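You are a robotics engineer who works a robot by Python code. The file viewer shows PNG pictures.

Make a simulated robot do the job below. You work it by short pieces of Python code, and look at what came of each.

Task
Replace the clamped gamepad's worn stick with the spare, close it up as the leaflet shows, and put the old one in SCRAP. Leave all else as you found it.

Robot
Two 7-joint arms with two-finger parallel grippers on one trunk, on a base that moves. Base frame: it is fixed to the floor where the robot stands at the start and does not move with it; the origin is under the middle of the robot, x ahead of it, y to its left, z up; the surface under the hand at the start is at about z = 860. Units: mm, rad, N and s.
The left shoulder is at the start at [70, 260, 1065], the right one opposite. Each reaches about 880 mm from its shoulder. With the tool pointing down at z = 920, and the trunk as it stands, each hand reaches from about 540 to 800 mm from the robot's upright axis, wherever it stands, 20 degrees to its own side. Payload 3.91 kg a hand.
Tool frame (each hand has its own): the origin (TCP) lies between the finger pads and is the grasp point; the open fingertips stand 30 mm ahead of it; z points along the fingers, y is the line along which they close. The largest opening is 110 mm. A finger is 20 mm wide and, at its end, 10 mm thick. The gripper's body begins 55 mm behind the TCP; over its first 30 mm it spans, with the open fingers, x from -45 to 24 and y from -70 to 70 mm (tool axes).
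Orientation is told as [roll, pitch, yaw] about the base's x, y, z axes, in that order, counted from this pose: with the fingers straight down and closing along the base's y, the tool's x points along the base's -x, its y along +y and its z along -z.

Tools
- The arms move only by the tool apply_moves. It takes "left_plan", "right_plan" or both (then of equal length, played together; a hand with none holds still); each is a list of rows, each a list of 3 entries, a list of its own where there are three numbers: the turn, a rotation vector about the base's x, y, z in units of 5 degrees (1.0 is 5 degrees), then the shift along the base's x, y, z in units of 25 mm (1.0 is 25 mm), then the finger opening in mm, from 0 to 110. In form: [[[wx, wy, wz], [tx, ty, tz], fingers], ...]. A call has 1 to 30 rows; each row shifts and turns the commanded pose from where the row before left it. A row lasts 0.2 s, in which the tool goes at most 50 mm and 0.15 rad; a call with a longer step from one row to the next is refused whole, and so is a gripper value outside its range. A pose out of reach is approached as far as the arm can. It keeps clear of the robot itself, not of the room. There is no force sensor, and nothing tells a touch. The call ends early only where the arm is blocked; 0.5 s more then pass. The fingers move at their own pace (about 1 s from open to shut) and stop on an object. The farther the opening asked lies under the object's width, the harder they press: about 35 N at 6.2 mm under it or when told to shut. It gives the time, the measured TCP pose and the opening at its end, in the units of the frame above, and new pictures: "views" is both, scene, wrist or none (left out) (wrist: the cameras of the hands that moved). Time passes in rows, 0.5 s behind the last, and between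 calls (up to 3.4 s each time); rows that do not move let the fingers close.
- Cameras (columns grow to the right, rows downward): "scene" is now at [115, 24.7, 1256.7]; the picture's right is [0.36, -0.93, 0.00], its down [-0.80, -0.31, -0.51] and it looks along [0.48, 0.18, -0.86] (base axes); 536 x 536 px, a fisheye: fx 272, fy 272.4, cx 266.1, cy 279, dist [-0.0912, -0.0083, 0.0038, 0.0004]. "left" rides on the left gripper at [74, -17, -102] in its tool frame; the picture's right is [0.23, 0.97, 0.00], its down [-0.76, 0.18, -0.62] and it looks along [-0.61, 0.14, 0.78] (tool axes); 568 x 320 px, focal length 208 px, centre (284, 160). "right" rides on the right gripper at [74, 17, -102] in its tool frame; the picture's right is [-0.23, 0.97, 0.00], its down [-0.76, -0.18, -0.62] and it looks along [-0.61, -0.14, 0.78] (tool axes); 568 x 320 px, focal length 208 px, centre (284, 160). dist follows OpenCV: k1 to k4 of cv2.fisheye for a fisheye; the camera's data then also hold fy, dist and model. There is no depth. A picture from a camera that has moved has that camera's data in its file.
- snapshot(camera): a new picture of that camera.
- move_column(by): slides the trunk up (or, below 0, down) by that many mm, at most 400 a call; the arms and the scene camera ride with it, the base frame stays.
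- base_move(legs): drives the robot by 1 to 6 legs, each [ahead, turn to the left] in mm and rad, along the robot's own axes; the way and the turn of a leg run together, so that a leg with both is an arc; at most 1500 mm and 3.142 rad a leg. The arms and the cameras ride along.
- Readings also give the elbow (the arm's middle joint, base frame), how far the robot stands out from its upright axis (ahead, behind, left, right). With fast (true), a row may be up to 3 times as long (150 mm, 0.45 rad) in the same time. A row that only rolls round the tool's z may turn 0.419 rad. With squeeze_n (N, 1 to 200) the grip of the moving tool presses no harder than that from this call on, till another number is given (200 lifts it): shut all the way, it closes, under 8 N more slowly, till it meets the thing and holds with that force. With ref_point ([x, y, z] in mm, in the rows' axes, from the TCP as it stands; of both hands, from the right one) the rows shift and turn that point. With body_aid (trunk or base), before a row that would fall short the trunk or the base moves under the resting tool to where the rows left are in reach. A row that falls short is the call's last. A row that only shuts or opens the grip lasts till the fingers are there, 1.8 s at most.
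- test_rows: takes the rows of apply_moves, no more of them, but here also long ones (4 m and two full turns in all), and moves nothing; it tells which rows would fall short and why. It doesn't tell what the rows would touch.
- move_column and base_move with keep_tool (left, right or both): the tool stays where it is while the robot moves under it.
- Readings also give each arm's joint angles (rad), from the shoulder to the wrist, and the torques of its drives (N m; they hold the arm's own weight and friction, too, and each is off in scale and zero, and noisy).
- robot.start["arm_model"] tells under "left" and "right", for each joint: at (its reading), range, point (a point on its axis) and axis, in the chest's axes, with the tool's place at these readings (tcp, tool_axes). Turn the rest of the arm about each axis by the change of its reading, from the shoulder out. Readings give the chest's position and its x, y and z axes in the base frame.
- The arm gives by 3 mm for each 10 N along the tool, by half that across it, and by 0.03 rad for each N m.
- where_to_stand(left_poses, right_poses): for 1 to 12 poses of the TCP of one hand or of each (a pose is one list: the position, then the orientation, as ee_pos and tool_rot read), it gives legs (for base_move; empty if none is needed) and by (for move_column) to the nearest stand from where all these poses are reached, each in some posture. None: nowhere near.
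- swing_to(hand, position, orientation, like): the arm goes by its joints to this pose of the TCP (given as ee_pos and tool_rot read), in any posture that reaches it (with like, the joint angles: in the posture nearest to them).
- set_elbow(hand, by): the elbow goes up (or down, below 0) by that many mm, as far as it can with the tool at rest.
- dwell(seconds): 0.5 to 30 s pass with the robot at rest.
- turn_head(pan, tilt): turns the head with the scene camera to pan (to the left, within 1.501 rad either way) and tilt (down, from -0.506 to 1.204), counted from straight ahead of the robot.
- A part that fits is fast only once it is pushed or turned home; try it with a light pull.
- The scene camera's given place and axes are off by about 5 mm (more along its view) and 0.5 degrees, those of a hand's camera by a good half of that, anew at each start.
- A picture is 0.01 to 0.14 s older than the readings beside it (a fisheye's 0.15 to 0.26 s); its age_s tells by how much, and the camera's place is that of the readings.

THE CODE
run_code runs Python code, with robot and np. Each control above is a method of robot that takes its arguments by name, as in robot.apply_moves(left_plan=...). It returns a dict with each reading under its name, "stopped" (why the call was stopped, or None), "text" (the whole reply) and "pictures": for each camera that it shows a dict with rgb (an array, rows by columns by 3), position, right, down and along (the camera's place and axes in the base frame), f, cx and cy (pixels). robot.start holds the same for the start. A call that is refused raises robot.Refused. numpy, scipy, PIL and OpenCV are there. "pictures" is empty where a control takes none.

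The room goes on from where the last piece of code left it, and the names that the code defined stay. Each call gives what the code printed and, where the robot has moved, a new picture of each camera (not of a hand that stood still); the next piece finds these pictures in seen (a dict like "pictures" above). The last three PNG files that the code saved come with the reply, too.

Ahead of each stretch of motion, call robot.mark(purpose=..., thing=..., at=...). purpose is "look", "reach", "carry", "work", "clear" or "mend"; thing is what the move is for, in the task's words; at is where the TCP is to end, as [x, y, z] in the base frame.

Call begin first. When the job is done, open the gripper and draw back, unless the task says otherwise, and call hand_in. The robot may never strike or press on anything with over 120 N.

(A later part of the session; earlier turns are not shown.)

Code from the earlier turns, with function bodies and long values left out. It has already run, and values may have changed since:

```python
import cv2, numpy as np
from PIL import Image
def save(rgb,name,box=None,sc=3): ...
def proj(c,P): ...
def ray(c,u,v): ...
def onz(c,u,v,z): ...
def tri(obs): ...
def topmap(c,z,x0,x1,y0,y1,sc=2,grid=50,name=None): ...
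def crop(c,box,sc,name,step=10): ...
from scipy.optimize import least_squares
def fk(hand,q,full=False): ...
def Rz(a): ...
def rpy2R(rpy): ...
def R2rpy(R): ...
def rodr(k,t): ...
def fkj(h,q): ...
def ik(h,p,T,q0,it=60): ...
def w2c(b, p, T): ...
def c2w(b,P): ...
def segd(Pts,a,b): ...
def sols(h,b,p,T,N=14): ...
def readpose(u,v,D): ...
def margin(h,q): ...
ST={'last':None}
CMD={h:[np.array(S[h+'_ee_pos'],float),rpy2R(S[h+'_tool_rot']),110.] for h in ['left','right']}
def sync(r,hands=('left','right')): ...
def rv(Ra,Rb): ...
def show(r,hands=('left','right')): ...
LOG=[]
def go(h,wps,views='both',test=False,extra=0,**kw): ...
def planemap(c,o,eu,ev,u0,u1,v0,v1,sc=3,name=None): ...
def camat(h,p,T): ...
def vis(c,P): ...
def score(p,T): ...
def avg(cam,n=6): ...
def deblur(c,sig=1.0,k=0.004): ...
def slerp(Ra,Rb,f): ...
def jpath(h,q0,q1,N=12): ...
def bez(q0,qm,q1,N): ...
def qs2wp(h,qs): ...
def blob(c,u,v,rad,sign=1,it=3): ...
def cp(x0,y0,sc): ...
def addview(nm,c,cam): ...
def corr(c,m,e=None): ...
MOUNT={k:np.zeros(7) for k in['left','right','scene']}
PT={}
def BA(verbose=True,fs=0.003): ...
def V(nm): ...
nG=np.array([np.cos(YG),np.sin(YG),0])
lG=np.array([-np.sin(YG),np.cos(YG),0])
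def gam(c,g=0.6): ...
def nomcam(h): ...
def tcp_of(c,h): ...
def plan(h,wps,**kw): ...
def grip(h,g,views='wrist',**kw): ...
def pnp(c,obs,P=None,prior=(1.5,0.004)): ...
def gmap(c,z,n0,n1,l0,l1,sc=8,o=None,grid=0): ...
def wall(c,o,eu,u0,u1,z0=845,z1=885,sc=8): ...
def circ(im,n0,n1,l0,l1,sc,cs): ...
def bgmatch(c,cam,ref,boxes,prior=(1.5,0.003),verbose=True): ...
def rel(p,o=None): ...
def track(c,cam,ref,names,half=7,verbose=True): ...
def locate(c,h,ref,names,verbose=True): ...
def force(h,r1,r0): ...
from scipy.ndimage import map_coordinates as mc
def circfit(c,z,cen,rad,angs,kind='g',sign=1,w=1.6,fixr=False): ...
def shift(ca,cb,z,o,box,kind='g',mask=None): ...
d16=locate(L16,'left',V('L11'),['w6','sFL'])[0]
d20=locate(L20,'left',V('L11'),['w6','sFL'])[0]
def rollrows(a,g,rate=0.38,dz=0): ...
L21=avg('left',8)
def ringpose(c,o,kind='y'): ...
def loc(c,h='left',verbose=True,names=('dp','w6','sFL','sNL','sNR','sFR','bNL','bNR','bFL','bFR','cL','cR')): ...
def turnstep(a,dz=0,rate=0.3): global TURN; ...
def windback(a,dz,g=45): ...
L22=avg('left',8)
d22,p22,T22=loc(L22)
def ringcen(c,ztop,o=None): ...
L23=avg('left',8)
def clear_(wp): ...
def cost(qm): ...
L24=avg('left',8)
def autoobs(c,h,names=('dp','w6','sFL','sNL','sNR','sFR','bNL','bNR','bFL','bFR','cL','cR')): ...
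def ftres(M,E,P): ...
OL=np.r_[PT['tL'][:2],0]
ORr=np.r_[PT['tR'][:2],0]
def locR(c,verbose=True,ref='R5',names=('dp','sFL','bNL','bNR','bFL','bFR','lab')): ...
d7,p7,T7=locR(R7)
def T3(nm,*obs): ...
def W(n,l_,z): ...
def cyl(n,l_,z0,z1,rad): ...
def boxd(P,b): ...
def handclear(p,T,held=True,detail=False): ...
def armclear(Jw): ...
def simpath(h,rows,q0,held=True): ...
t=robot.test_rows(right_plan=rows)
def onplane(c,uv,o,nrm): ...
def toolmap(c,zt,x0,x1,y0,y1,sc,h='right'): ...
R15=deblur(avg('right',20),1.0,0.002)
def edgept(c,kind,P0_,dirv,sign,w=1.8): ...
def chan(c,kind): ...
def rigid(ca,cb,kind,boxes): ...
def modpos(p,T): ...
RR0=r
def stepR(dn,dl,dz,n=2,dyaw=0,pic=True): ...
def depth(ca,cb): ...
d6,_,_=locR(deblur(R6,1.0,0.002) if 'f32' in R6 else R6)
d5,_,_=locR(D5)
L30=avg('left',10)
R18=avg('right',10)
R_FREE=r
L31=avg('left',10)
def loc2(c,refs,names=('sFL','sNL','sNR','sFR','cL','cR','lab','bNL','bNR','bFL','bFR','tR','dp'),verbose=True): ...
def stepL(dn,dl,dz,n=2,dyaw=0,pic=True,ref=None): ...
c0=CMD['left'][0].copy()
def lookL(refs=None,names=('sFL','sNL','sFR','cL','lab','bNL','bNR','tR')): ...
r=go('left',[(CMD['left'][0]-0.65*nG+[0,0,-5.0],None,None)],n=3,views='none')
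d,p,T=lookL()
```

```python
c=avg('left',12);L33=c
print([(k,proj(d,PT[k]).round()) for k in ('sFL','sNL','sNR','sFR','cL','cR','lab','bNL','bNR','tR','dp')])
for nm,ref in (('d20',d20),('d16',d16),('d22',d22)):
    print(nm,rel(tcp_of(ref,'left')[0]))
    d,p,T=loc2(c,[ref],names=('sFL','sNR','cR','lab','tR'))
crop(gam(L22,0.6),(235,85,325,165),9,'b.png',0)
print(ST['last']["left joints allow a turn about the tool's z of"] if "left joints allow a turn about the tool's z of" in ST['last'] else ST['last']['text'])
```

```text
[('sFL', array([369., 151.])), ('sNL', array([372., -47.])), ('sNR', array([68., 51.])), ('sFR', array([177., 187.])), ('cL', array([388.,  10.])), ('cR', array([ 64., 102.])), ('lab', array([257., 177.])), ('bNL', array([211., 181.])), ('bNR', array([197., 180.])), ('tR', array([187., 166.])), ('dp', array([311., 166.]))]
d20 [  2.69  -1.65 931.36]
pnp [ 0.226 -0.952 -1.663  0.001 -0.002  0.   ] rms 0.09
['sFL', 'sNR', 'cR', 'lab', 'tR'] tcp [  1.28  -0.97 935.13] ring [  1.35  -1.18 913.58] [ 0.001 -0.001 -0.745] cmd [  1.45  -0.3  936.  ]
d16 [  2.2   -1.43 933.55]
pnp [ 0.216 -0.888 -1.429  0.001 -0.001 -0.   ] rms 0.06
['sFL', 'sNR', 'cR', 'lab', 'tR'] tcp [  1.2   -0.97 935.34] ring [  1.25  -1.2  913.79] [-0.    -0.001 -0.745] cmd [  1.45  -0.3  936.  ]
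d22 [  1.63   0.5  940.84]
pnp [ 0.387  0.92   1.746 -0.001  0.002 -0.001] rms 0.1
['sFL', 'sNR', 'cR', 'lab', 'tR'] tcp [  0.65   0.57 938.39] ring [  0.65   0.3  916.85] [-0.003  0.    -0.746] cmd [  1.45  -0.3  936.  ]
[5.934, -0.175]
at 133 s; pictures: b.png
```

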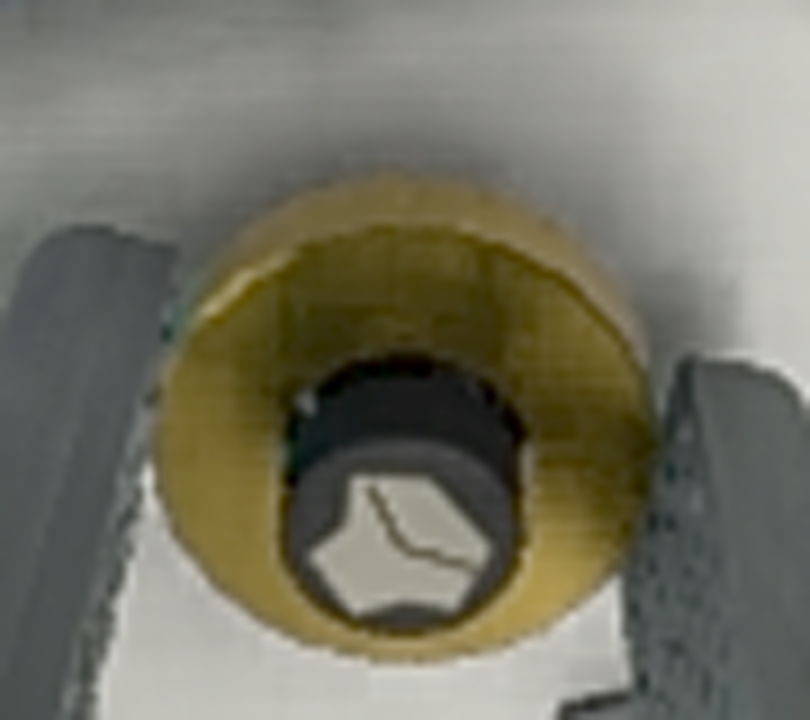

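```python
robot.mark(purpose='work',thing='brass ring: screw it down',at=[float(x) for x in W(0,0,936)])
def screw(a,dz,dn=0,dl=0,rate=0.34,g=0):
    s=np.sign(a);lat=dn*nG+dl*lG
    rows=[[[0,0,float(s*0.12/np.radians(5))],[float(lat[0]/25),float(lat[1]/25),0],g]]
    rest=a-s*0.12;n=int(np.ceil(abs(rest)/rate+0.5));w=np.ones(n);w[-1]=0.5;w/=w.sum()
    rows+=[[[0,0,float(rest*x/np.radians(5))],[0,0,float(dz*x/25)],g] for x in w]
    return rows,lat+[0,0,dz]
def runL(rows,dp,a,g):
    r=robot.apply_moves(left_plan=rows);CMD['left']=[CMD['left'][0]+dp,Rz(a)@CMD['left'][1],g];LOG.append(r);ST['last']=r;show(r,('left',));print('F',force('left',r,R_FREE));return r
rows,dp=screw(-5.5,-1.0,-0.55,-0.25)
print(len(rows),robot.test_rows(left_plan=rows)['text'])
r=runL(rows,dp,-5.5,0);SCREWED=5.5
d,p,T=lookL(refs=[V('L21'),V('L24'),V('L11')],names=('sFL','sNL','sNR','sFR','cL','cR','lab','bNL','bNR','bFL','bFR','tR','dp'))
```

```text
18 every row is in reach
t 137.0 stopped None
left pos [367.4, 51.2, 936.8] err [1.3 1.4 1.8] rot [-0.008, -0.003, 0.044] rerr [-0.008 -0.003  0.003] gap 37.2
   q [1.778, -0.065, -2.255, 2.086, -0.852, -0.14, -2.641] tq [14.97, -0.07, 6.14, 1.8, 0.51, 0.79, -0.03] elb [441.0, 211.6, 1357.9]
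chest [0.8, -1.4, 1299.8] [-1.4, -0.7, 0.001]
F (array([-3.7, -1.1, -9.5]), array([ 0.54,  0.68, -0.34, -0.16,  0.14,  0.08, -0.04]), -0.04)
pnp [-0.926  1.001 -0.006  0.002  0.     0.001] rms 1.53
['sNL', 'sFR', 'cL', 'lab', 'bNL', 'bNR', 'bFL', 'bFR', 'tR', 'dp'] tcp [  0.52   0.67 936.23] ring [  0.77   0.44 914.69] [-0.005 -0.002  0.044] cmd [  0.9   -0.55 935.  ]
at 137 s; pictures: scene, left, a.png
```

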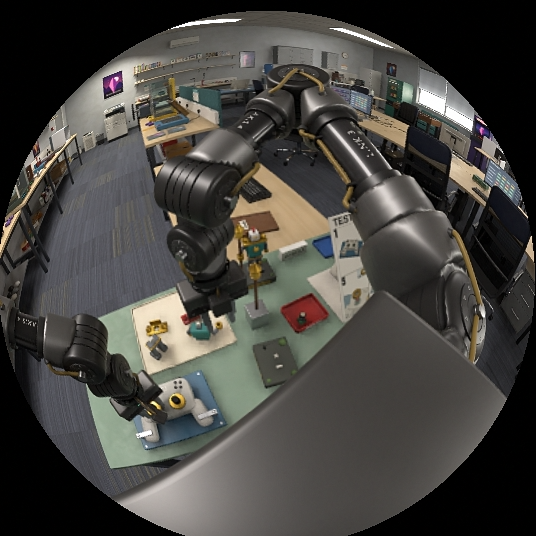

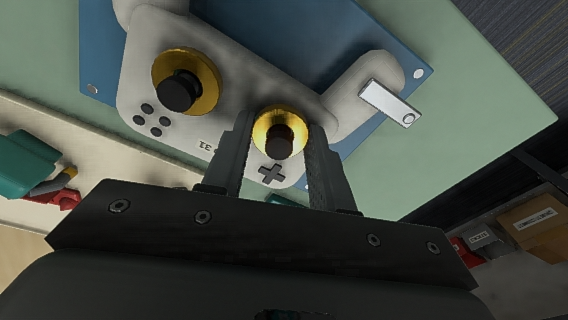

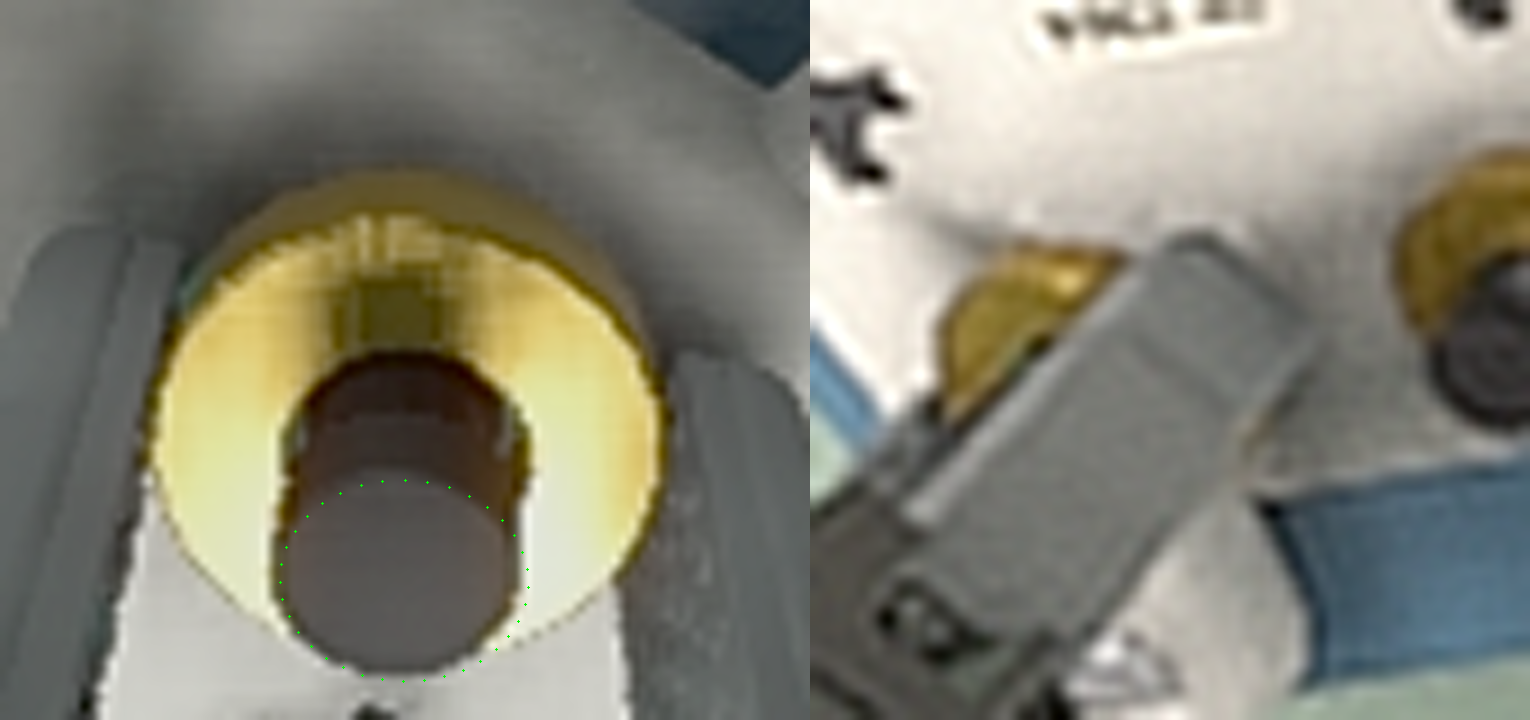

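```python
L34=avg('left',12)
c0=corr(L34,MOUNT['left'])
for k in ('sFL','sNL','sNR','sFR','cL','cR','lab','bNL','bNR','bFL','bFR','tR','dp'):
    print(k,proj(c0,PT[k]).round(1),[ (np.array(t[k])-proj(c0,PT[k])).round(1) if (t:=track(L34,'left',V(rf),[k],verbose=False)) else None for rf in ('L21','L24','L11')] if 12<proj(c0,PT[k])[0]<556 and 8<proj(c0,PT[k])[1]<205 else '')
d,p,T=loc2(L34,[V('L21')],names=('sNL','sFR','cL','bNL','bNR','bFL','bFR','dp'))
d34=d
print(ringpose(d,OL)); print(ringpose(d,ORr))
print('cap',circfit(d,931,OL,8.5,np.arange(-70,130,5),'g',1,w=1.5,fixr=False))
Image.fromarray(np.hstack([crop(x,(245,98,315,165),10,None,0) for x in (gam(L33,0.6),gam(L34,0.9))])).save('a.png')
```

```text
sFL [309.4 186. ] [None, None, None]
sNL [420.4  72.6] [array([-2.7,  0.7]), None, None]
sNR [ 103.5 -196.4] 
sFR [93.6 87.9] [array([-2.1,  0.6]), None, None]
cL [411.6 117.6] [array([-2.9,  0.7]), None, None]
cR [  45.7 -145.6] 
lab [218.4 150.2] [array([4.7, 2.6]), None, None]
bNL [166.5 120.1] [array([-2. ,  0.8]), array([-2. ,  0.5]), array([-1.4,  1. ])]
bNR [148.9 107.3] [array([-2.1,  0.8]), array([-1.8,  0.5]), None]
bFL [157.8 130.6] [array([-2.1,  0.7]), array([-1.8,  0.4]), array([-1.1,  0.9])]
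bFR [140.4 118.8] [array([-2.1,  0.8]), array([-1.7,  0.5]), None]
tR [176.5  94.9] [array([-2.7,  1.1]), None, None]
dp [273.5 173.1] [array([-1.9,  0.4]), array([-1.6,  0.3]), array([-1.6,  0.7])]
pnp [-0.958  1.118  0.023  0.002  0.     0.001] rms 0.06
['sNL', 'sFR', 'cL', 'bNL', 'bNR', 'bFL', 'bFR', 'dp'] tcp [  0.49   0.74 936.27] ring [  0.75   0.51 914.73] [-0.006 -0.002  0.044] cmd [  0.9   -0.55 935.  ]
('foot dz', np.float64(1.83), 'hole dz', np.float64(2.26), array([0.82, 0.19]), array([1.19, 0.41]))
('foot dz', np.float64(0.51), 'hole dz', np.float64(0.6), array([0.32, 0.21]), array([ 0.33, -0.02]))
cap (array([-0.11, -0.74,  8.59]), np.float64(0.11), 40)
at 137 s; pictures: a.png
```

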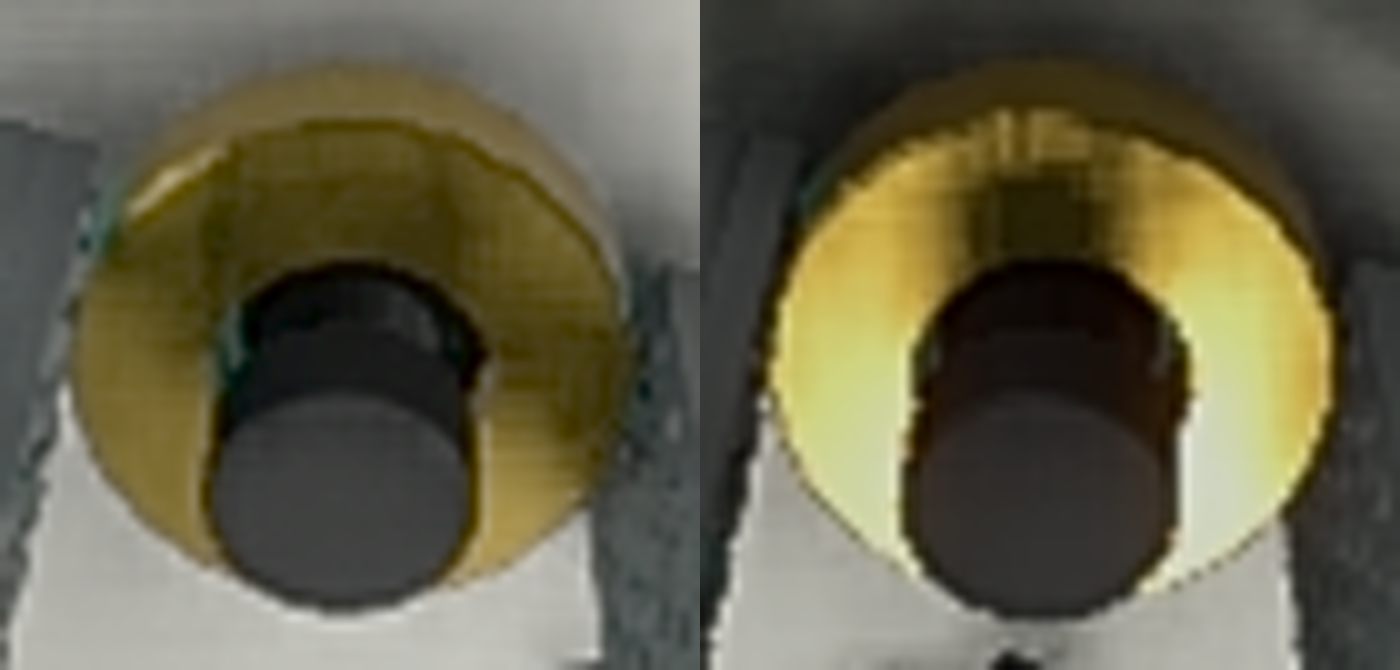

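```python
d21b,_,_=loc2(L21,[V('L21')],names=('sNL','sFR','cL','bNL','bNR','bFL','bFR','dp'))
for nm,x in (('L21',d21b),('now',d34)):
    print(nm,'left cap',circfit(x,930.5,OL,8.5,np.arange(-65,126,4),'g',1,w=1.8,fixr=False),circfit(x,930.5,OL,8.5,np.arange(-65,126,4),'g',1,w=1.8,fixr=True),'right cap',circfit(x,930.5,ORr,8.5,np.arange(-120,60,4),'g',1,w=1.8,fixr=False))
ims=[gmap(gam(x,0.7),930.5,-22,16,-18,18,16,OL,5) for x in (d21b,d34)]
for im in ims:
    cv2.circle(im,(18*16,16*16),int(8.5*16),(0,255,0),1)
Image.fromarray(np.hstack(ims)).save('a.png')
```

```text
pnp [-0.383  0.545  0.059  0.     0.     0.   ] rms 0.01
['sNL', 'sFR', 'cL', 'bNL', 'bNR', 'bFL', 'bFR', 'dp'] tcp [ -0.87  -0.63 935.37] ring [ -0.64  -0.81 913.83] [-0.003 -0.001  0.091] cmd [  0.9   -0.55 935.  ]
L21 left cap (array([ 0.04, -0.08,  8.64]), np.float64(0.15), 48) (array([0.19, 0.02, 8.5 ]), np.float64(0.16), 48) right cap (array([-0.2 ,  0.26,  8.81]), np.float64(0.37), 45)
now left cap (array([ 0.22, -0.57,  8.63]), np.float64(0.11), 48) (array([ 0.37, -0.5 ,  8.5 ]), np.float64(0.12), 48) right cap (array([-0.25,  0.3 ,  8.82]), np.float64(0.25), 45)
at 137 s; pictures: a.png
```

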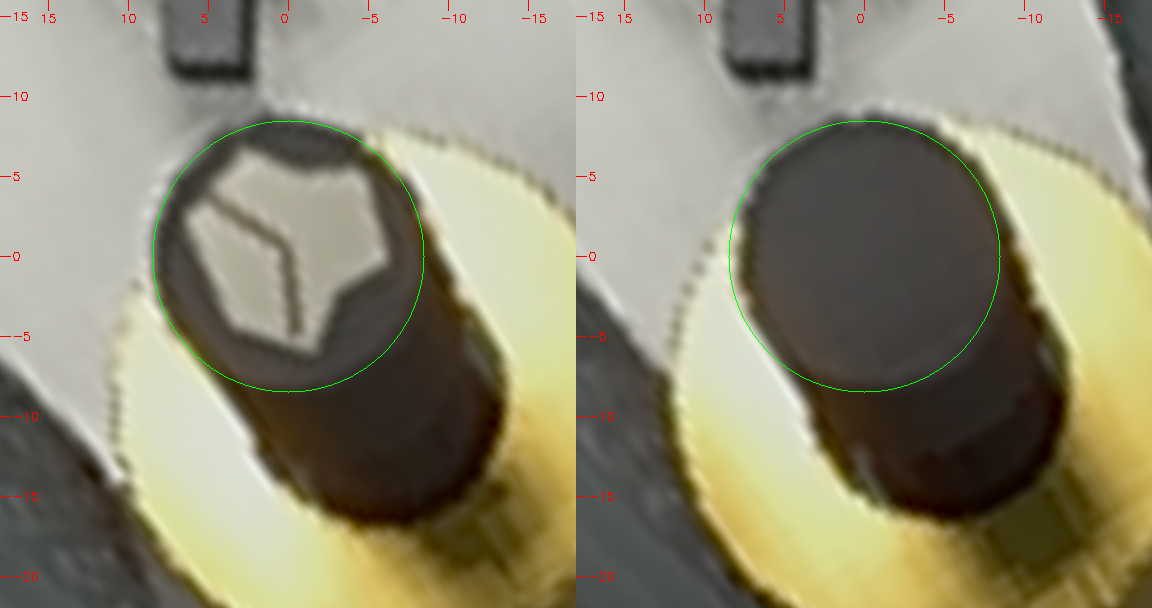

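```python
robot.mark(purpose='mend',thing='brass ring: unscrew it again, as the spare stick has come loose',at=[float(x) for x in W(0,0,940)])
rows,dp=screw(5.6,4.2,0.2,-0.2)
rows[0][1][2]=1.0/25;dp=dp+[0,0,1.0]
print(len(rows),robot.test_rows(left_plan=rows)['text'])
r=runL(rows,dp,5.6,0)
d,p,T=lookL()
```

```text
18 every row is in reach
t 141.3 stopped None
left pos [365.4, 50.6, 940.3] err [-0.8  1.   0.1] rot [-0.009, -0.003, -0.641] rerr [-0.009  0.003  0.001] gap 37.2
   q [1.552, 0.068, -1.934, 2.061, -1.244, -0.185, 2.896] tq [18.57, 0.38, 7.97, 0.99, -0.17, -0.03, -0.02] elb [447.2, 257.2, 1282.2]
chest [0.5, -0.1, 1301.6] [-1.4, -0.7, 0.001]
F (array([-0.1,  0.2,  0.4]), array([-0.19, -0.15,  0.03,  0.33, -0.03, -0.09, -0.03]), -0.03)
pnp [0.215 1.337 0.022 0.001 0.    0.   ] rms 0.25
['sFL', 'sFR', 'cL', 'bNR', 'tR'] tcp [  0.82  -0.73 940.6 ] ring [  0.83  -1.08 919.06] [-0.007 -0.    -0.641] cmd [  1.1   -0.75 940.2 ]
at 141 s; pictures: scene, left, a.png
```

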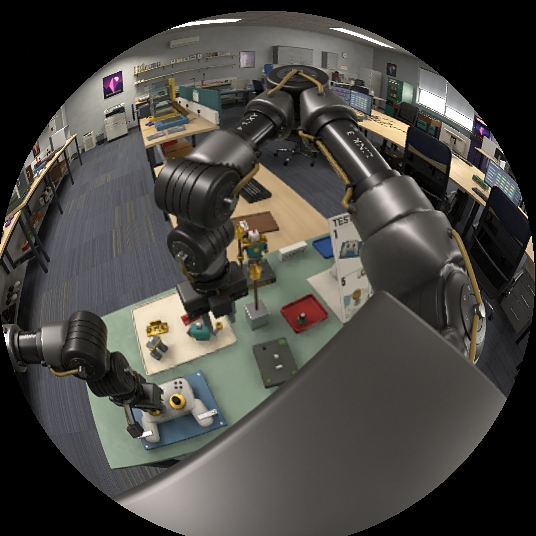

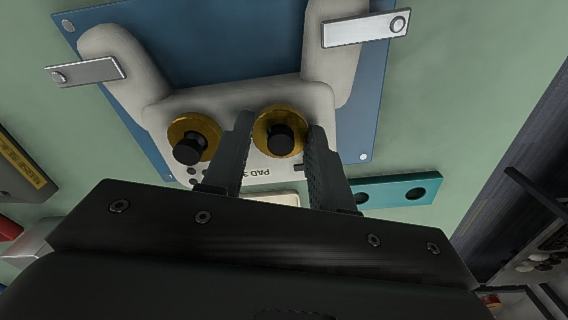

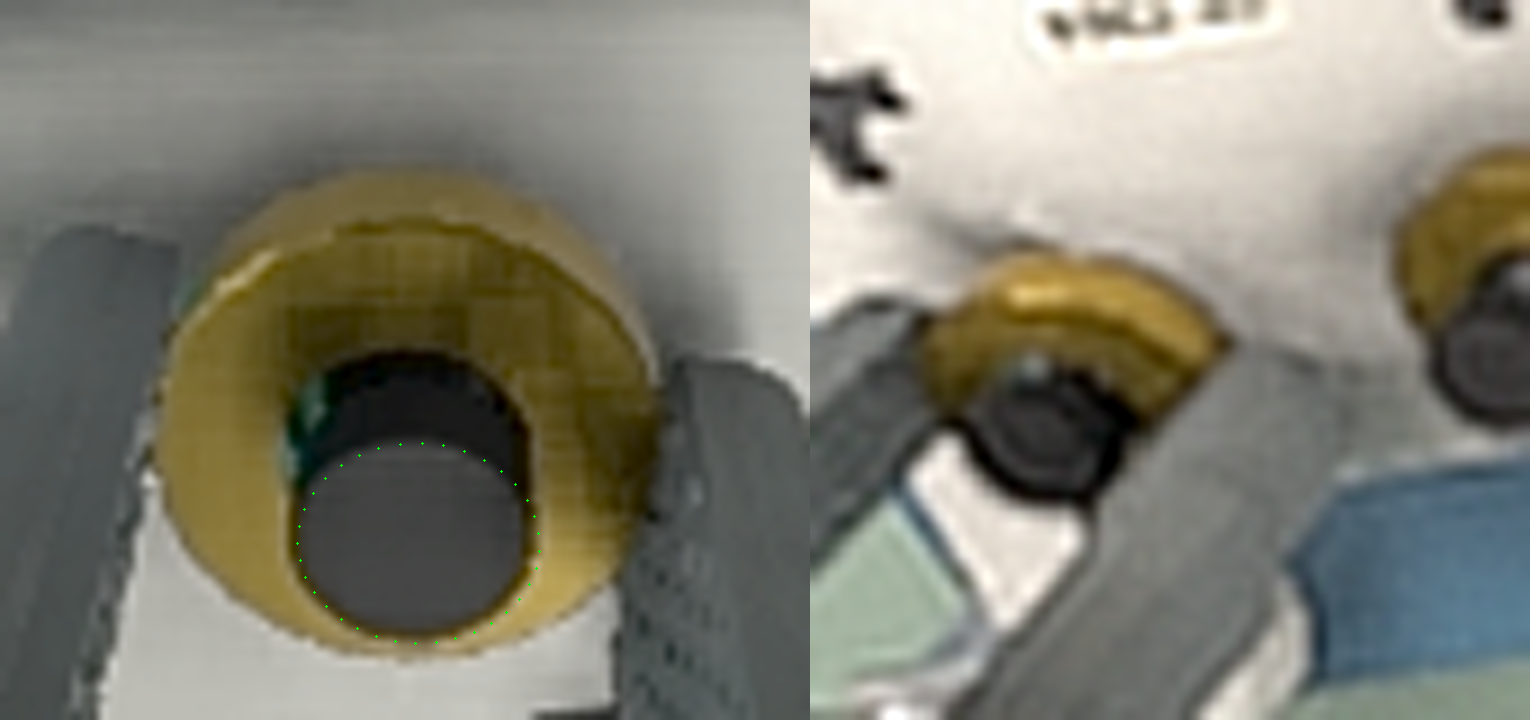

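```python
L35=avg('left',12);d35,p,T=loc2(L35,[V('L24'),V('L21')],names=('sFL','sNL','sFR','cL','lab','bNL','bNR','tR'))
def toolcirc(c,z,rad,angs,kind,sign,w=1.6,x0=(0,0)):
    c0=corr(c,MOUNT['left']);p,T=tcp_of(c0,'left');g=chan(c0,kind);pts=[]
    for a in np.radians(angs):
        rs=np.arange(rad-w,rad+w,0.05);P=np.c_[x0[0]+rs*np.cos(a),x0[1]+rs*np.sin(a),np.full(len(rs),z)]@T.T+p;uv=proj(c0,P)
        v=mc(g,[uv[:,1],uv[:,0]],order=3,mode='nearest');dv=sign*np.gradient(v);i=dv.argmax()
        if 0<i<len(rs)-1:
            m=np.clip(dv-0.5*dv[i],0,None)*(abs(rs-rs[i])<0.8);rr=(m*rs).sum()/m.sum();pts.append((x0[0]+rr*np.cos(a),x0[1]+rr*np.sin(a)))
    pts=np.array(pts);s=least_squares(lambda x:np.hypot(*(pts-x[:2]).T)-rad,[0,0],loss='soft_l1',f_scale=0.15);return s.x.round(2),np.std(s.fun).round(2),len(pts)
for nm,x in (('L23',L23),('L31',L31),('L33',L33),('L35',L35)):
    print(nm,'hole',toolcirc(x,21.5,9.4,np.arange(-80,60,5),'y',1),'far rim',toolcirc(x,21.5,19,np.r_[110:145:3,195:235:3],'y',-1))
print('cap',circfit(d35,930.5,OL,8.5,np.arange(-110,85,4),'g',1,w=1.8,fixr=False))
```

```text
pnp [0.215 1.338 0.022 0.001 0.    0.   ] rms 0.25
['sFL', 'sFR', 'cL', 'bNR', 'tR'] tcp [  0.82  -0.73 940.61] ring [  0.83  -1.08 919.06] [-0.007 -0.    -0.641] cmd [  1.1   -0.75 940.2 ]
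L23 hole (array([ 0.22, -0.53]), np.float64(0.36), 28) far rim (array([ 0.61, -0.48]), np.float64(0.12), 26)
L31 hole (array([ 0.17, -0.27]), np.float64(0.23), 28) far rim (array([ 0.53, -0.24]), np.float64(0.1), 26)
L33 hole (array([ 0.4, -0.6]), np.float64(0.15), 28) far rim (array([ 0.68, -0.53]), np.float64(0.36), 26)
L35 hole (array([ 0.65, -0.64]), np.float64(0.13), 28) far rim (array([ 0.85, -0.32]), np.float64(0.06), 26)
cap (array([-0.1 , -0.49,  8.78]), np.float64(0.08), 48)
at 141 s; pictures: none, as the robot has not moved
```

```python
RING_IN=np.array([0.2,-0.2,21.5])
robot.mark(purpose='mend',thing='brass ring: lift it off the stick',at=[float(x) for x in W(20,195,1010)])
c0=CMD['left'][0].copy()
r=go('left',[(c0-0.5*nG+0.4*lG+[0,0,1],None,None),(c0-0.5*nG+0.4*lG+[0,0,11],None,None)],n=4,rad=1,views='none');print(force('left',r,R_FREE))
d,p,T=lookL()
```

```text
t 142.4 stopped None
left pos [366.6, 51.6, 950.3] err [ 0.7  1.5 -0.9] rot [-0.009, -0.003, -0.642] rerr [-0.009  0.003 -0.   ] gap 37.2
   q [1.573, 0.073, -1.92, 2.082, -1.255, -0.168, 2.909] tq [19.14, 0.55, 8.21, 0.73, -0.27, 0.16, 0.04] elb [452.1, 257.8, 1294.0]
chest [0.4, -0.3, 1301.6] [-1.4, -0.7, 0.001]
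(array([-0.4,  0.7,  2.2]), array([-0.09, -0.11,  0.05, -0.09, -0.02,  0.02,  0.03]), 0.03)
pnp [0.3   0.755 0.449 0.001 0.    0.001] rms 0.14
['sFL', 'sFR', 'cL', 'bNR', 'tR'] tcp [  0.5    0.33 950.83] ring [  0.19   0.09 929.33] [-0.006  0.    -0.641] cmd [  0.6   -0.35 951.2 ]
at 142 s; pictures: scene, left, a.png
```

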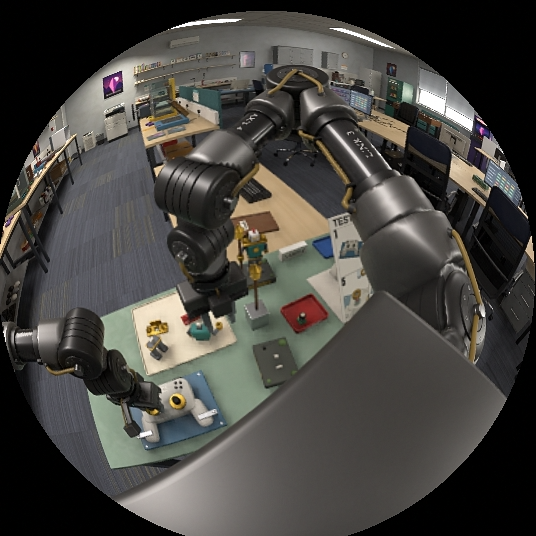

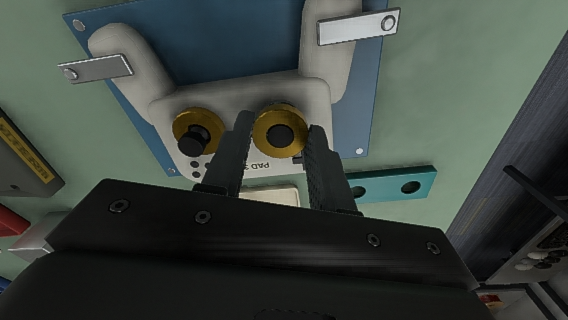

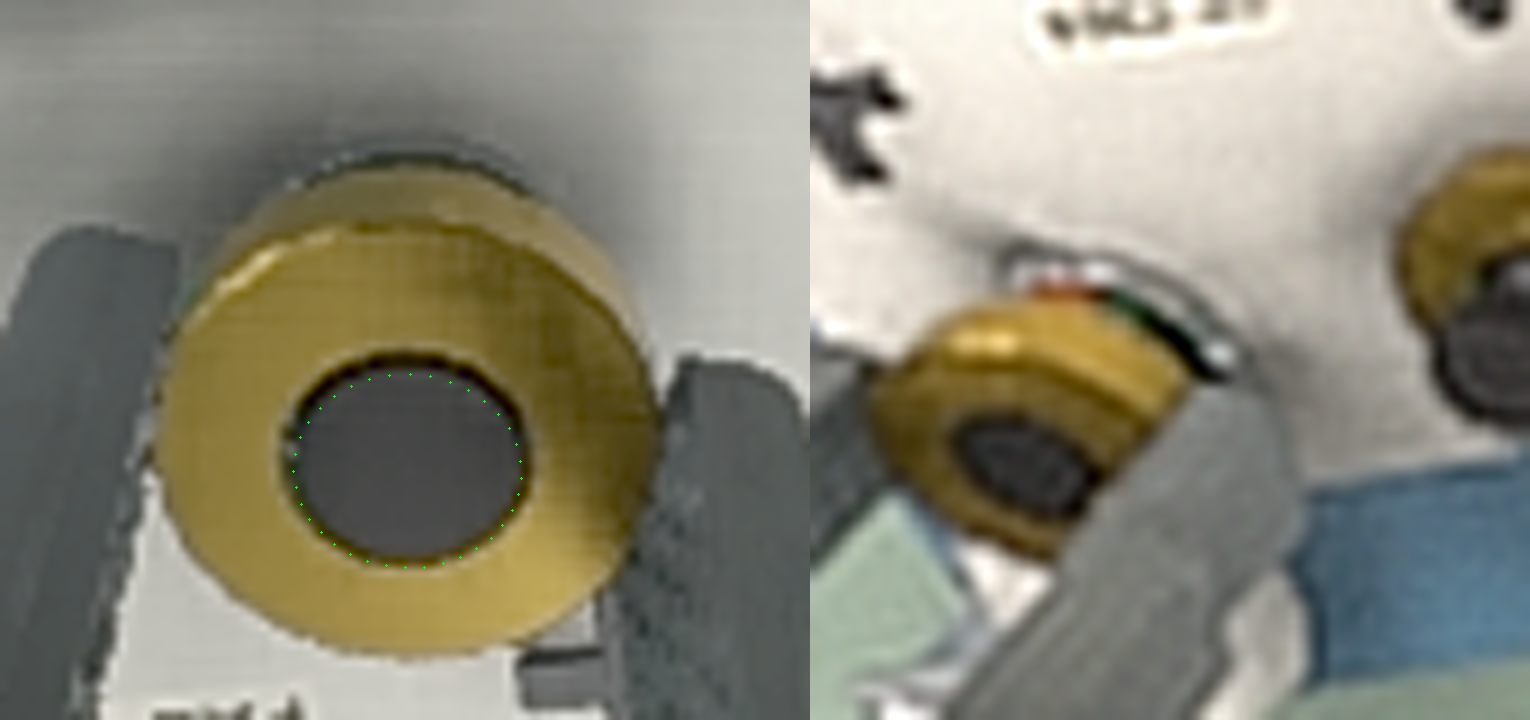

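```python
c0=CMD['left'][0].copy()
r=go('left',[(c0+[0,0,18],None,None),(c0+[0,0,42],None,None),(W(20,195,1010),None,None)],rad=12,v=34,views='none')
L36=avg('left',16);R19=avg('right',16)
NP=('dp','sFL','sNL','bNL','bNR','bFL','bFR','cL','tR')
d24b,_,_=loc2(L24,[V('L24')],names=NP);d30,_,_=loc2(L30,[V('L24')],names=NP);d36,_,_=loc2(L36,[V('L24')],names=NP)
def cmpS(a,b):
    return dict(cap=shift(a,b,928,OL,(-11,11,-11,11),'g',mask=lambda N,L:np.hypot(N,L)>7.3),base=shift(a,b,907.5,OL,(-12,13,2,12),'gr',mask=lambda N,L:np.hypot(N,L)<14),collar=shift(a,b,907,OL,(-18,18,0,18),'g',mask=lambda N,L:(abs(np.hypot(N,L)-15.8)<1.5)),right=shift(a,b,928,ORr,(-11,11,-11,11),'g',mask=lambda N,L:np.hypot(N,L)>7.3))
print('old->seated',cmpS(d24b,d30));print('seated->now',cmpS(d30,d36));print('old->now',cmpS(d24b,d36))
Image.fromarray(np.hstack([gmap(gam(x,0.7),907.5,-22,22,-42,20,8,OL,5) for x in (d24b,d30,d36)])).save('a.png')
Image.fromarray(np.hstack([crop(gam(deblur(x,1.0,0.002),0.8),(130,125,200,165),10,None,0) for x in (R18,R19)])).save('b.png')
```

```text
t 144.7 stopped None
left pos [436.2, 233.9, 1012.6] err [-0.7  0.8  2.6] rot [-0.009, -0.003, -0.641] rerr [-0.009  0.003  0.001] gap 37.2
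   q [1.808, 0.6, -2.025, 2.147, -1.192, 0.0, 2.431] tq [18.6, -1.21, 7.72, -0.14, -0.32, 0.02, 0.1] elb [389.6, 451.5, 1366.1]
chest [0.6, 0.7, 1301.2] [-1.4, -0.7, 0.001]
pnp [-0.184  0.498  0.689 -0.     0.     0.   ] rms 0.02
['dp', 'sFL', 'sNL', 'bNL', 'bNR', 'bFL', 'bFR', 'cL', 'tR'] tcp [  19.23  196.29 1010.64] ring [ 18.99 196.15 989.14] [-0.002 -0.002 -0.746] cmd [  20.  195. 1010.]
pnp [ 0.623  1.105 -0.3   -0.    -0.    -0.001] rms 0.08
['dp', 'sFL', 'sNL', 'bNL', 'bNR', 'bFL', 'bFR', 'cL', 'tR'] tcp [  19.37  196.93 1010.65] ring [ 19.1  196.79 989.15] [-0.002 -0.001 -0.745] cmd [  20.  195. 1010.]
pnp [-0.796  1.634  0.233  0.     0.    -0.001] rms 0.08
['dp', 'sFL', 'bNL', 'bNR', 'bFL', 'bFR', 'cL', 'tR'] tcp [  19.75  196.57 1013.42] ring [ 19.44 196.31 991.92] [-0.007 -0.    -0.641] cmd [  20.  195. 1010.]
old->seated {'cap': array([-0.03, -0.06]), 'base': array([ 0.14, -0.18]), 'collar': array([0.06, 0.17]), 'right': array([0.07, 0.04])}
seated->now {'cap': array([-0.16,  0.69]), 'base': array([-0.27,  0.75]), 'collar': array([ 0.07, -0.04]), 'right': array([ 0.01, -0.22])}
old->now {'cap': array([-0.17,  0.6 ]), 'base': array([-0.1 ,  0.57]), 'collar': array([0.09, 0.1 ]), 'right': array([ 0.09, -0.15])}
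at 145 s; pictures: scene, left, a.png, b.png
```

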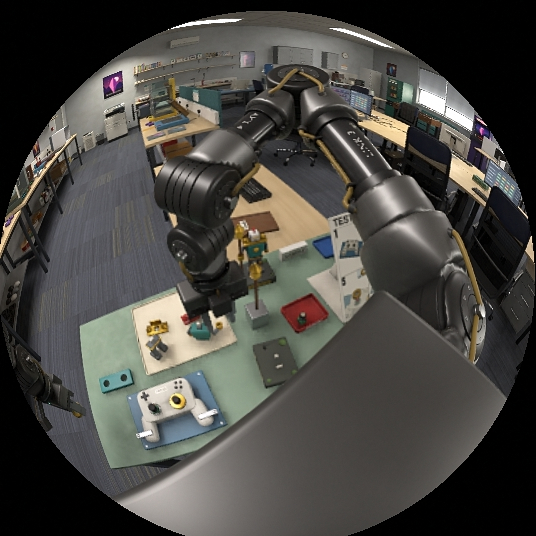

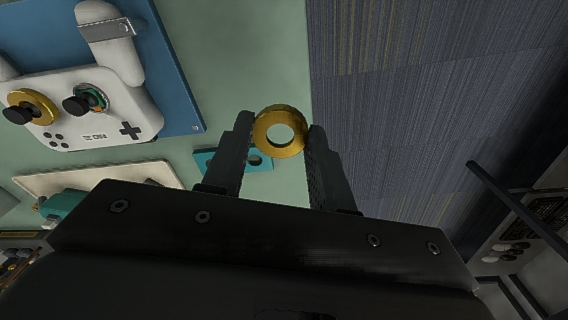

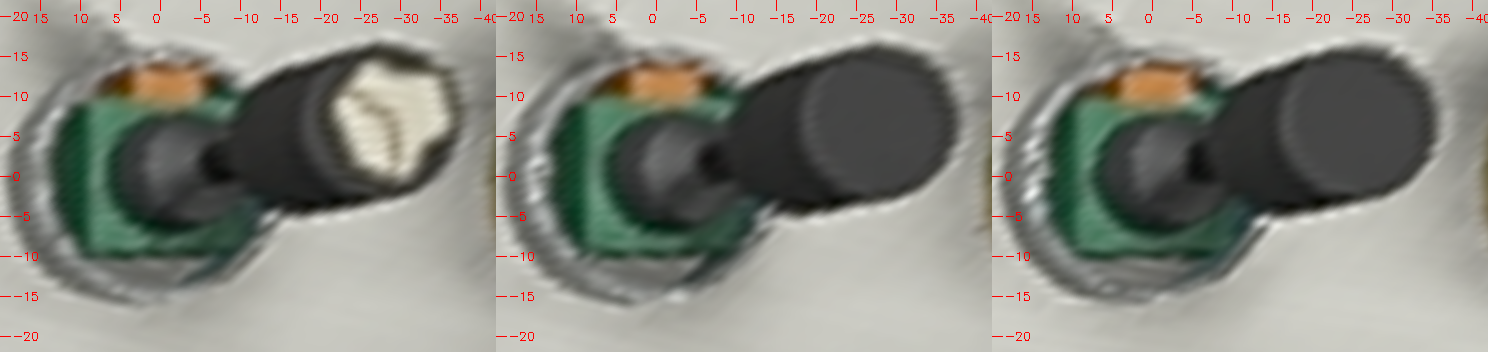

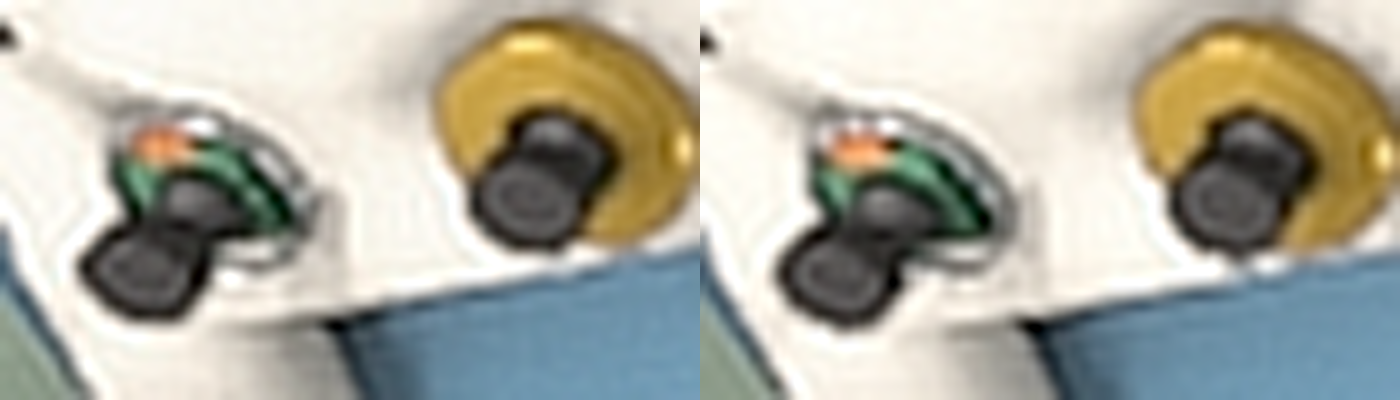

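```python
robot.mark(purpose='mend',thing='spare stick: grip it to seat it again',at=[float(x) for x in W(0,0.6,946)])
R_=CMD['right'][1]
wR=[(W(1.0,0,1005),R_,36),(W(0.6,0.7,975),R_,36),(W(0.5,0.7,950),R_,36)]
rowsR,endR,pathR=plan('right',wR,rad=22,v=32)
print([(tuple(x[0]),x[1],x[2]) for x in simpath('right',rowsR,ST['last']['right_joint angles'],False)])
print(robot.test_rows(right_plan=rowsR)['text'])
```

```text
[((np.float64(67.0), np.float64(-215.0), np.float64(1077.0)), 77, 182), ((np.float64(59.0), np.float64(-189.0), np.float64(1068.0)), 94, 193), ((np.float64(50.0), np.float64(-160.0), np.float64(1058.0)), 106, 208), ((np.float64(41.0), np.float64(-131.0), np.float64(1049.0)), 91, 226), ((np.float64(32.0), np.float64(-102.0), np.float64(1039.0)), 77, 246), ((np.float64(23.0), np.float64(-73.0), np.float64(1029.0)), 67, 244), ((np.float64(14.0), np.float64(-44.0), np.float64(1020.0)), 58, 235), ((np.float64(6.0), np.float64(-16.0), np.float64(1010.0)), 48, 226), ((np.float64(1.0), np.float64(-0.0), np.float64(989.0)), 30, 208), ((np.float64(1.0), np.float64(1.0), np.float64(961.0)), 15, 180), ((np.float64(0.0), np.float64(1.0), np.float64(950.0)), 15, 170)]
every row is in reach
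at 145 s; pictures: scene
```

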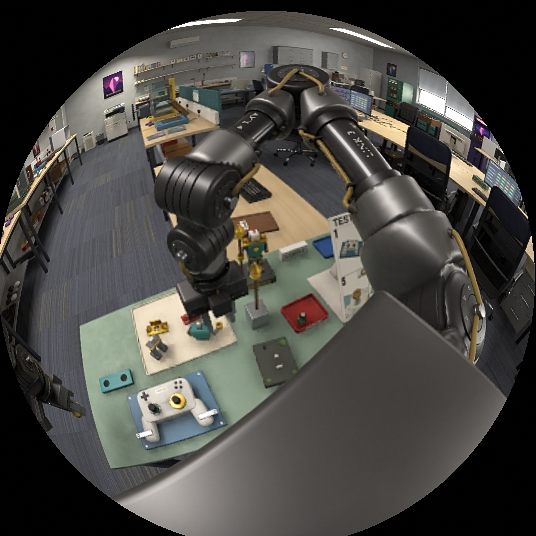

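```python
def softend(rows,k=2,w=(0.36,0.28,0.19,0.11,0.06)):
    tot=np.sum([r_[1] for r_ in rows[-k:]],0);rot=np.sum([r_[0] for r_ in rows[-k:]],0)
    return rows[:-k]+[[(rot*x).tolist(),(tot*x).tolist(),rows[-1][2]] for x in np.array(w)/sum(w)]
rowsR=softend(rowsR)
r=robot.apply_moves(right_plan=rowsR);CMD['right']=endR;ST['last']=r;LOG.append(r);show(r,('right',))
R20=deblur(avg('right',12),1.0,0.002);d,p,T=locR(R20);d20r=d
print(depth(d5,d),depth(d7,d))
Image.fromarray(np.hstack([gmap(gam(x,0.8),907.5,-20,22,-20,20,14,OL,5) for x in (d6,d)])).save('a.png')
```

```text
t 147.8 stopped None
right pos [364.8, 51.4, 949.0] err [-1.3  0.3 -1. ] rot [0.002, 0.001, 2.905] rerr [-0.002 -0.001  0.002] gap 36.2
   q [1.682, -0.239, -2.023, 1.822, -1.084, -0.007, 0.698] tq [18.53, 1.32, 6.1, -0.52, -0.08, 0.08, 0.11] elb [429.4, -143.8, 1324.4]
chest [-0.3, 0.0, 1299.3] [-1.4, -0.7, 0.001]
pnp [ 1.516  0.117  0.134  0.001 -0.001  0.   ] rms 0.07
['dp', 'sFL', 'bNL', 'bNR', 'bFL', 'bFR', 'lab'] tcp [ -1.09   0.83 949.41] tip [ -1.16   0.65 919.41] [ 0.006 -0.002  2.906] cmd [  0.5   0.7 950. ]
('module', array([0.  , 0.66]), 'collar', array([0.04, 0.17]), 'dz', np.float64(-0.0)) ('module', array([-0.02,  0.79]), 'collar', array([-0.03,  0.07]), 'dz', np.float64(0.04))
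at 148 s; pictures: scene, right, a.png
```

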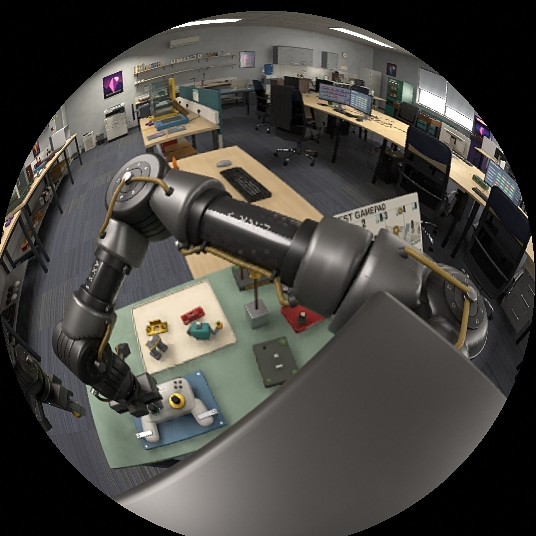

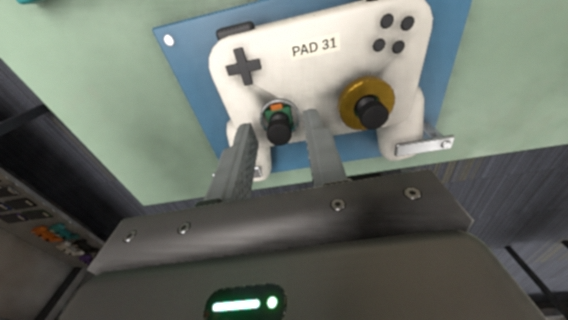

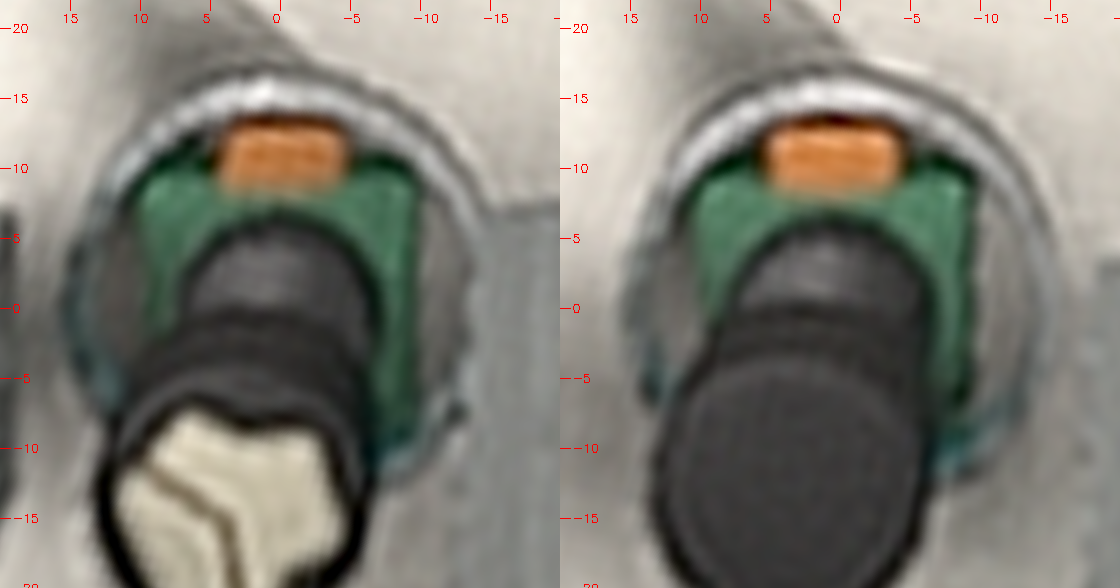

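```python
rows,end,_=plan('right',[(CMD['right'][0]+0.7*nG-0.2*lG+[0,0,-3.2],None,None)],n=2)
r=robot.apply_moves(right_plan=rows+[[[0,0,0],[0,0,0],0]]);end[2]=0;CMD['right']=end;ST['last']=r;LOG.append(r);show(r,('right',));print(force('right',r,RR0))
R21=deblur(avg('right',12),1.0,0.002);d,p,T=locR(R21);d21r=d
print(depth(d7,d))
def modoff(d,z=908):
    """module's offset from the old stick's seat, picture based (n,l), less the collar's"""
    a=shift(d7,d,z,OL,(2.5,10.5,-7,7),'gr');b=shift(d7,d,907,OL,(-17,18,-17,17),'g',mask=lambda N,L:(abs(np.hypot(N,L)-15.8)<1.5)&(N>9));return a,b
GRIP_P,GRIP_T=p.copy(),T.copy()
Image.fromarray(np.hstack([gmap(gam(x,0.8),907.5,-20,22,-20,20,14,OL,5) for x in (d7,d)])).save('a.png')
```

```text
t 149.0 stopped None
right pos [366.2, 50.8, 946.8] err [-0.5  0.1  0. ] rot [0.002, 0.001, 2.905] rerr [-0.002 -0.001  0.002] gap 16.2
   q [1.676, -0.237, -2.03, 1.82, -1.08, -0.012, 0.695] tq [18.48, 1.56, 6.24, -0.1, -0.08, 0.26, 0.1] elb [429.1, -143.4, 1323.7]
chest [-0.3, 0.1, 1299.3] [-1.4, -0.7, 0.001]
(array([-0.9, -0.5,  2.5]), array([-0.04, -0.79,  0.06, -0.02, -0.08, -0.04,  0.02]), 0.02)
pnp [ 0.529 -0.474  0.368  0.    -0.     0.   ] rms 0.06
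['dp', 'sFL', 'bNL', 'bNR', 'bFL', 'bFR', 'lab'] tcp [ -0.36  -0.16 946.03] tip [ -0.37  -0.29 916.03] [ 0.004 -0.001  2.906] cmd [  1.2   0.5 946.8]
('module', array([-0.03,  0.29]), 'collar', array([-0.05,  0.05]), 'dz', np.float64(0.06))
at 149 s; pictures: scene, right, a.png
```

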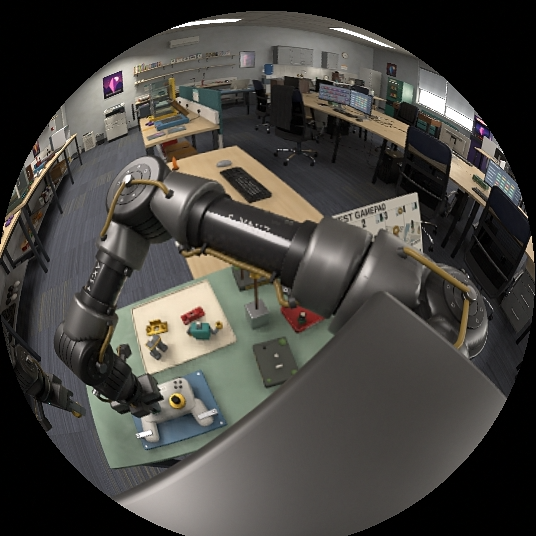

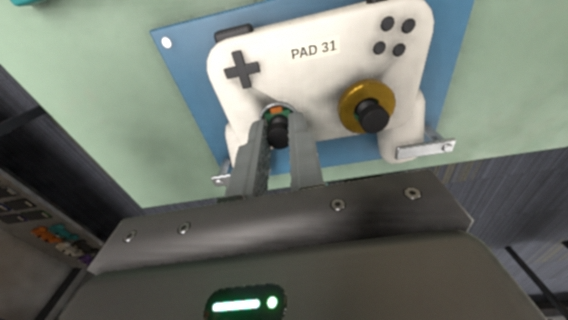

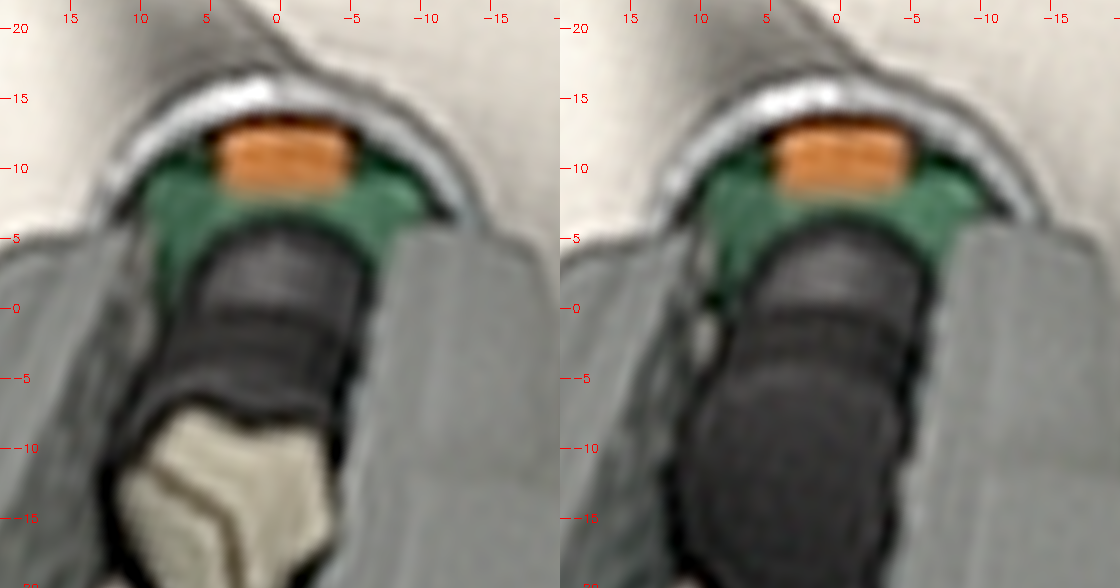

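```python
def modpos(p,T): return rel(p+T@(GRIP_T.T@(W(0.0,0.25,GRIP_P[2]-44)-GRIP_P)))+[0,0,44-GRIP_P[2]]
robot.mark(purpose='mend',thing='spare stick: lift it clear and press it home again',at=[float(x) for x in W(0,0,946)])
rows1,end,_=plan('right',[(W(0.6,0.2,976),R_,None)],n=4);CMD['right']=end
rows2,end,_=plan('right',[(W(0.2,-0.05,958.8),R_,None)],n=4)
r=robot.apply_moves(right_plan=rows1+rows2);CMD['right']=end;ST['last']=r;LOG.append(r);show(r,('right',));print(force('right',r,RR0))
R22=deblur(avg('right',12),1.0,0.002);d,p,T=locR(R22);print('module',modpos(p,T))
Image.fromarray(np.hstack([toolmap(gam(R22,0.8),44,-26,26,-20,20,12),toolmap(gam(R15,0.8),44,-26,26,-20,20,12)])).save('a.png')
print(rigid(R15,R22,'gr',[(38,7,13,-6.5,7.5),(38,2.5,8,-7,7)]))
```

```text
t 150.9 stopped None
right pos [365.5, 49.7, 958.3] err [-0.1 -0.8 -0.5] rot [0.005, -0.001, 2.907] rerr [-0.005  0.002  0.004] gap 16.1
   q [1.707, -0.234, -2.016, 1.843, -1.08, 0.009, 0.712] tq [17.53, 1.1, 5.75, 0.39, -0.09, 0.16, 0.17] elb [428.6, -144.7, 1336.0]
chest [-0.2, 0.2, 1298.8] [-1.4, -0.7, 0.001]
(array([-1.1, -0.5, -0.3]), array([-0.12, -1.09,  0.17,  0.39, -0.13, -0.16,  0.09]), 0.09)
pnp [ 0.529 -0.412  0.472  0.    -0.     0.001] rms 0.04
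['dp', 'sFL', 'bNL', 'bNR', 'bFL', 'bFR', 'lab'] tcp [ -0.82  -1.11 957.39] tip [ -0.85  -1.25 927.39] [ 0.005 -0.001  2.906] cmd [  0.2   -0.05 958.8 ]
module [-0.5   -0.72  11.356]
(array([ 0.35, -0.51, -0.4 ]), np.float32(0.08))
at 151 s; pictures: scene, right, a.png
```

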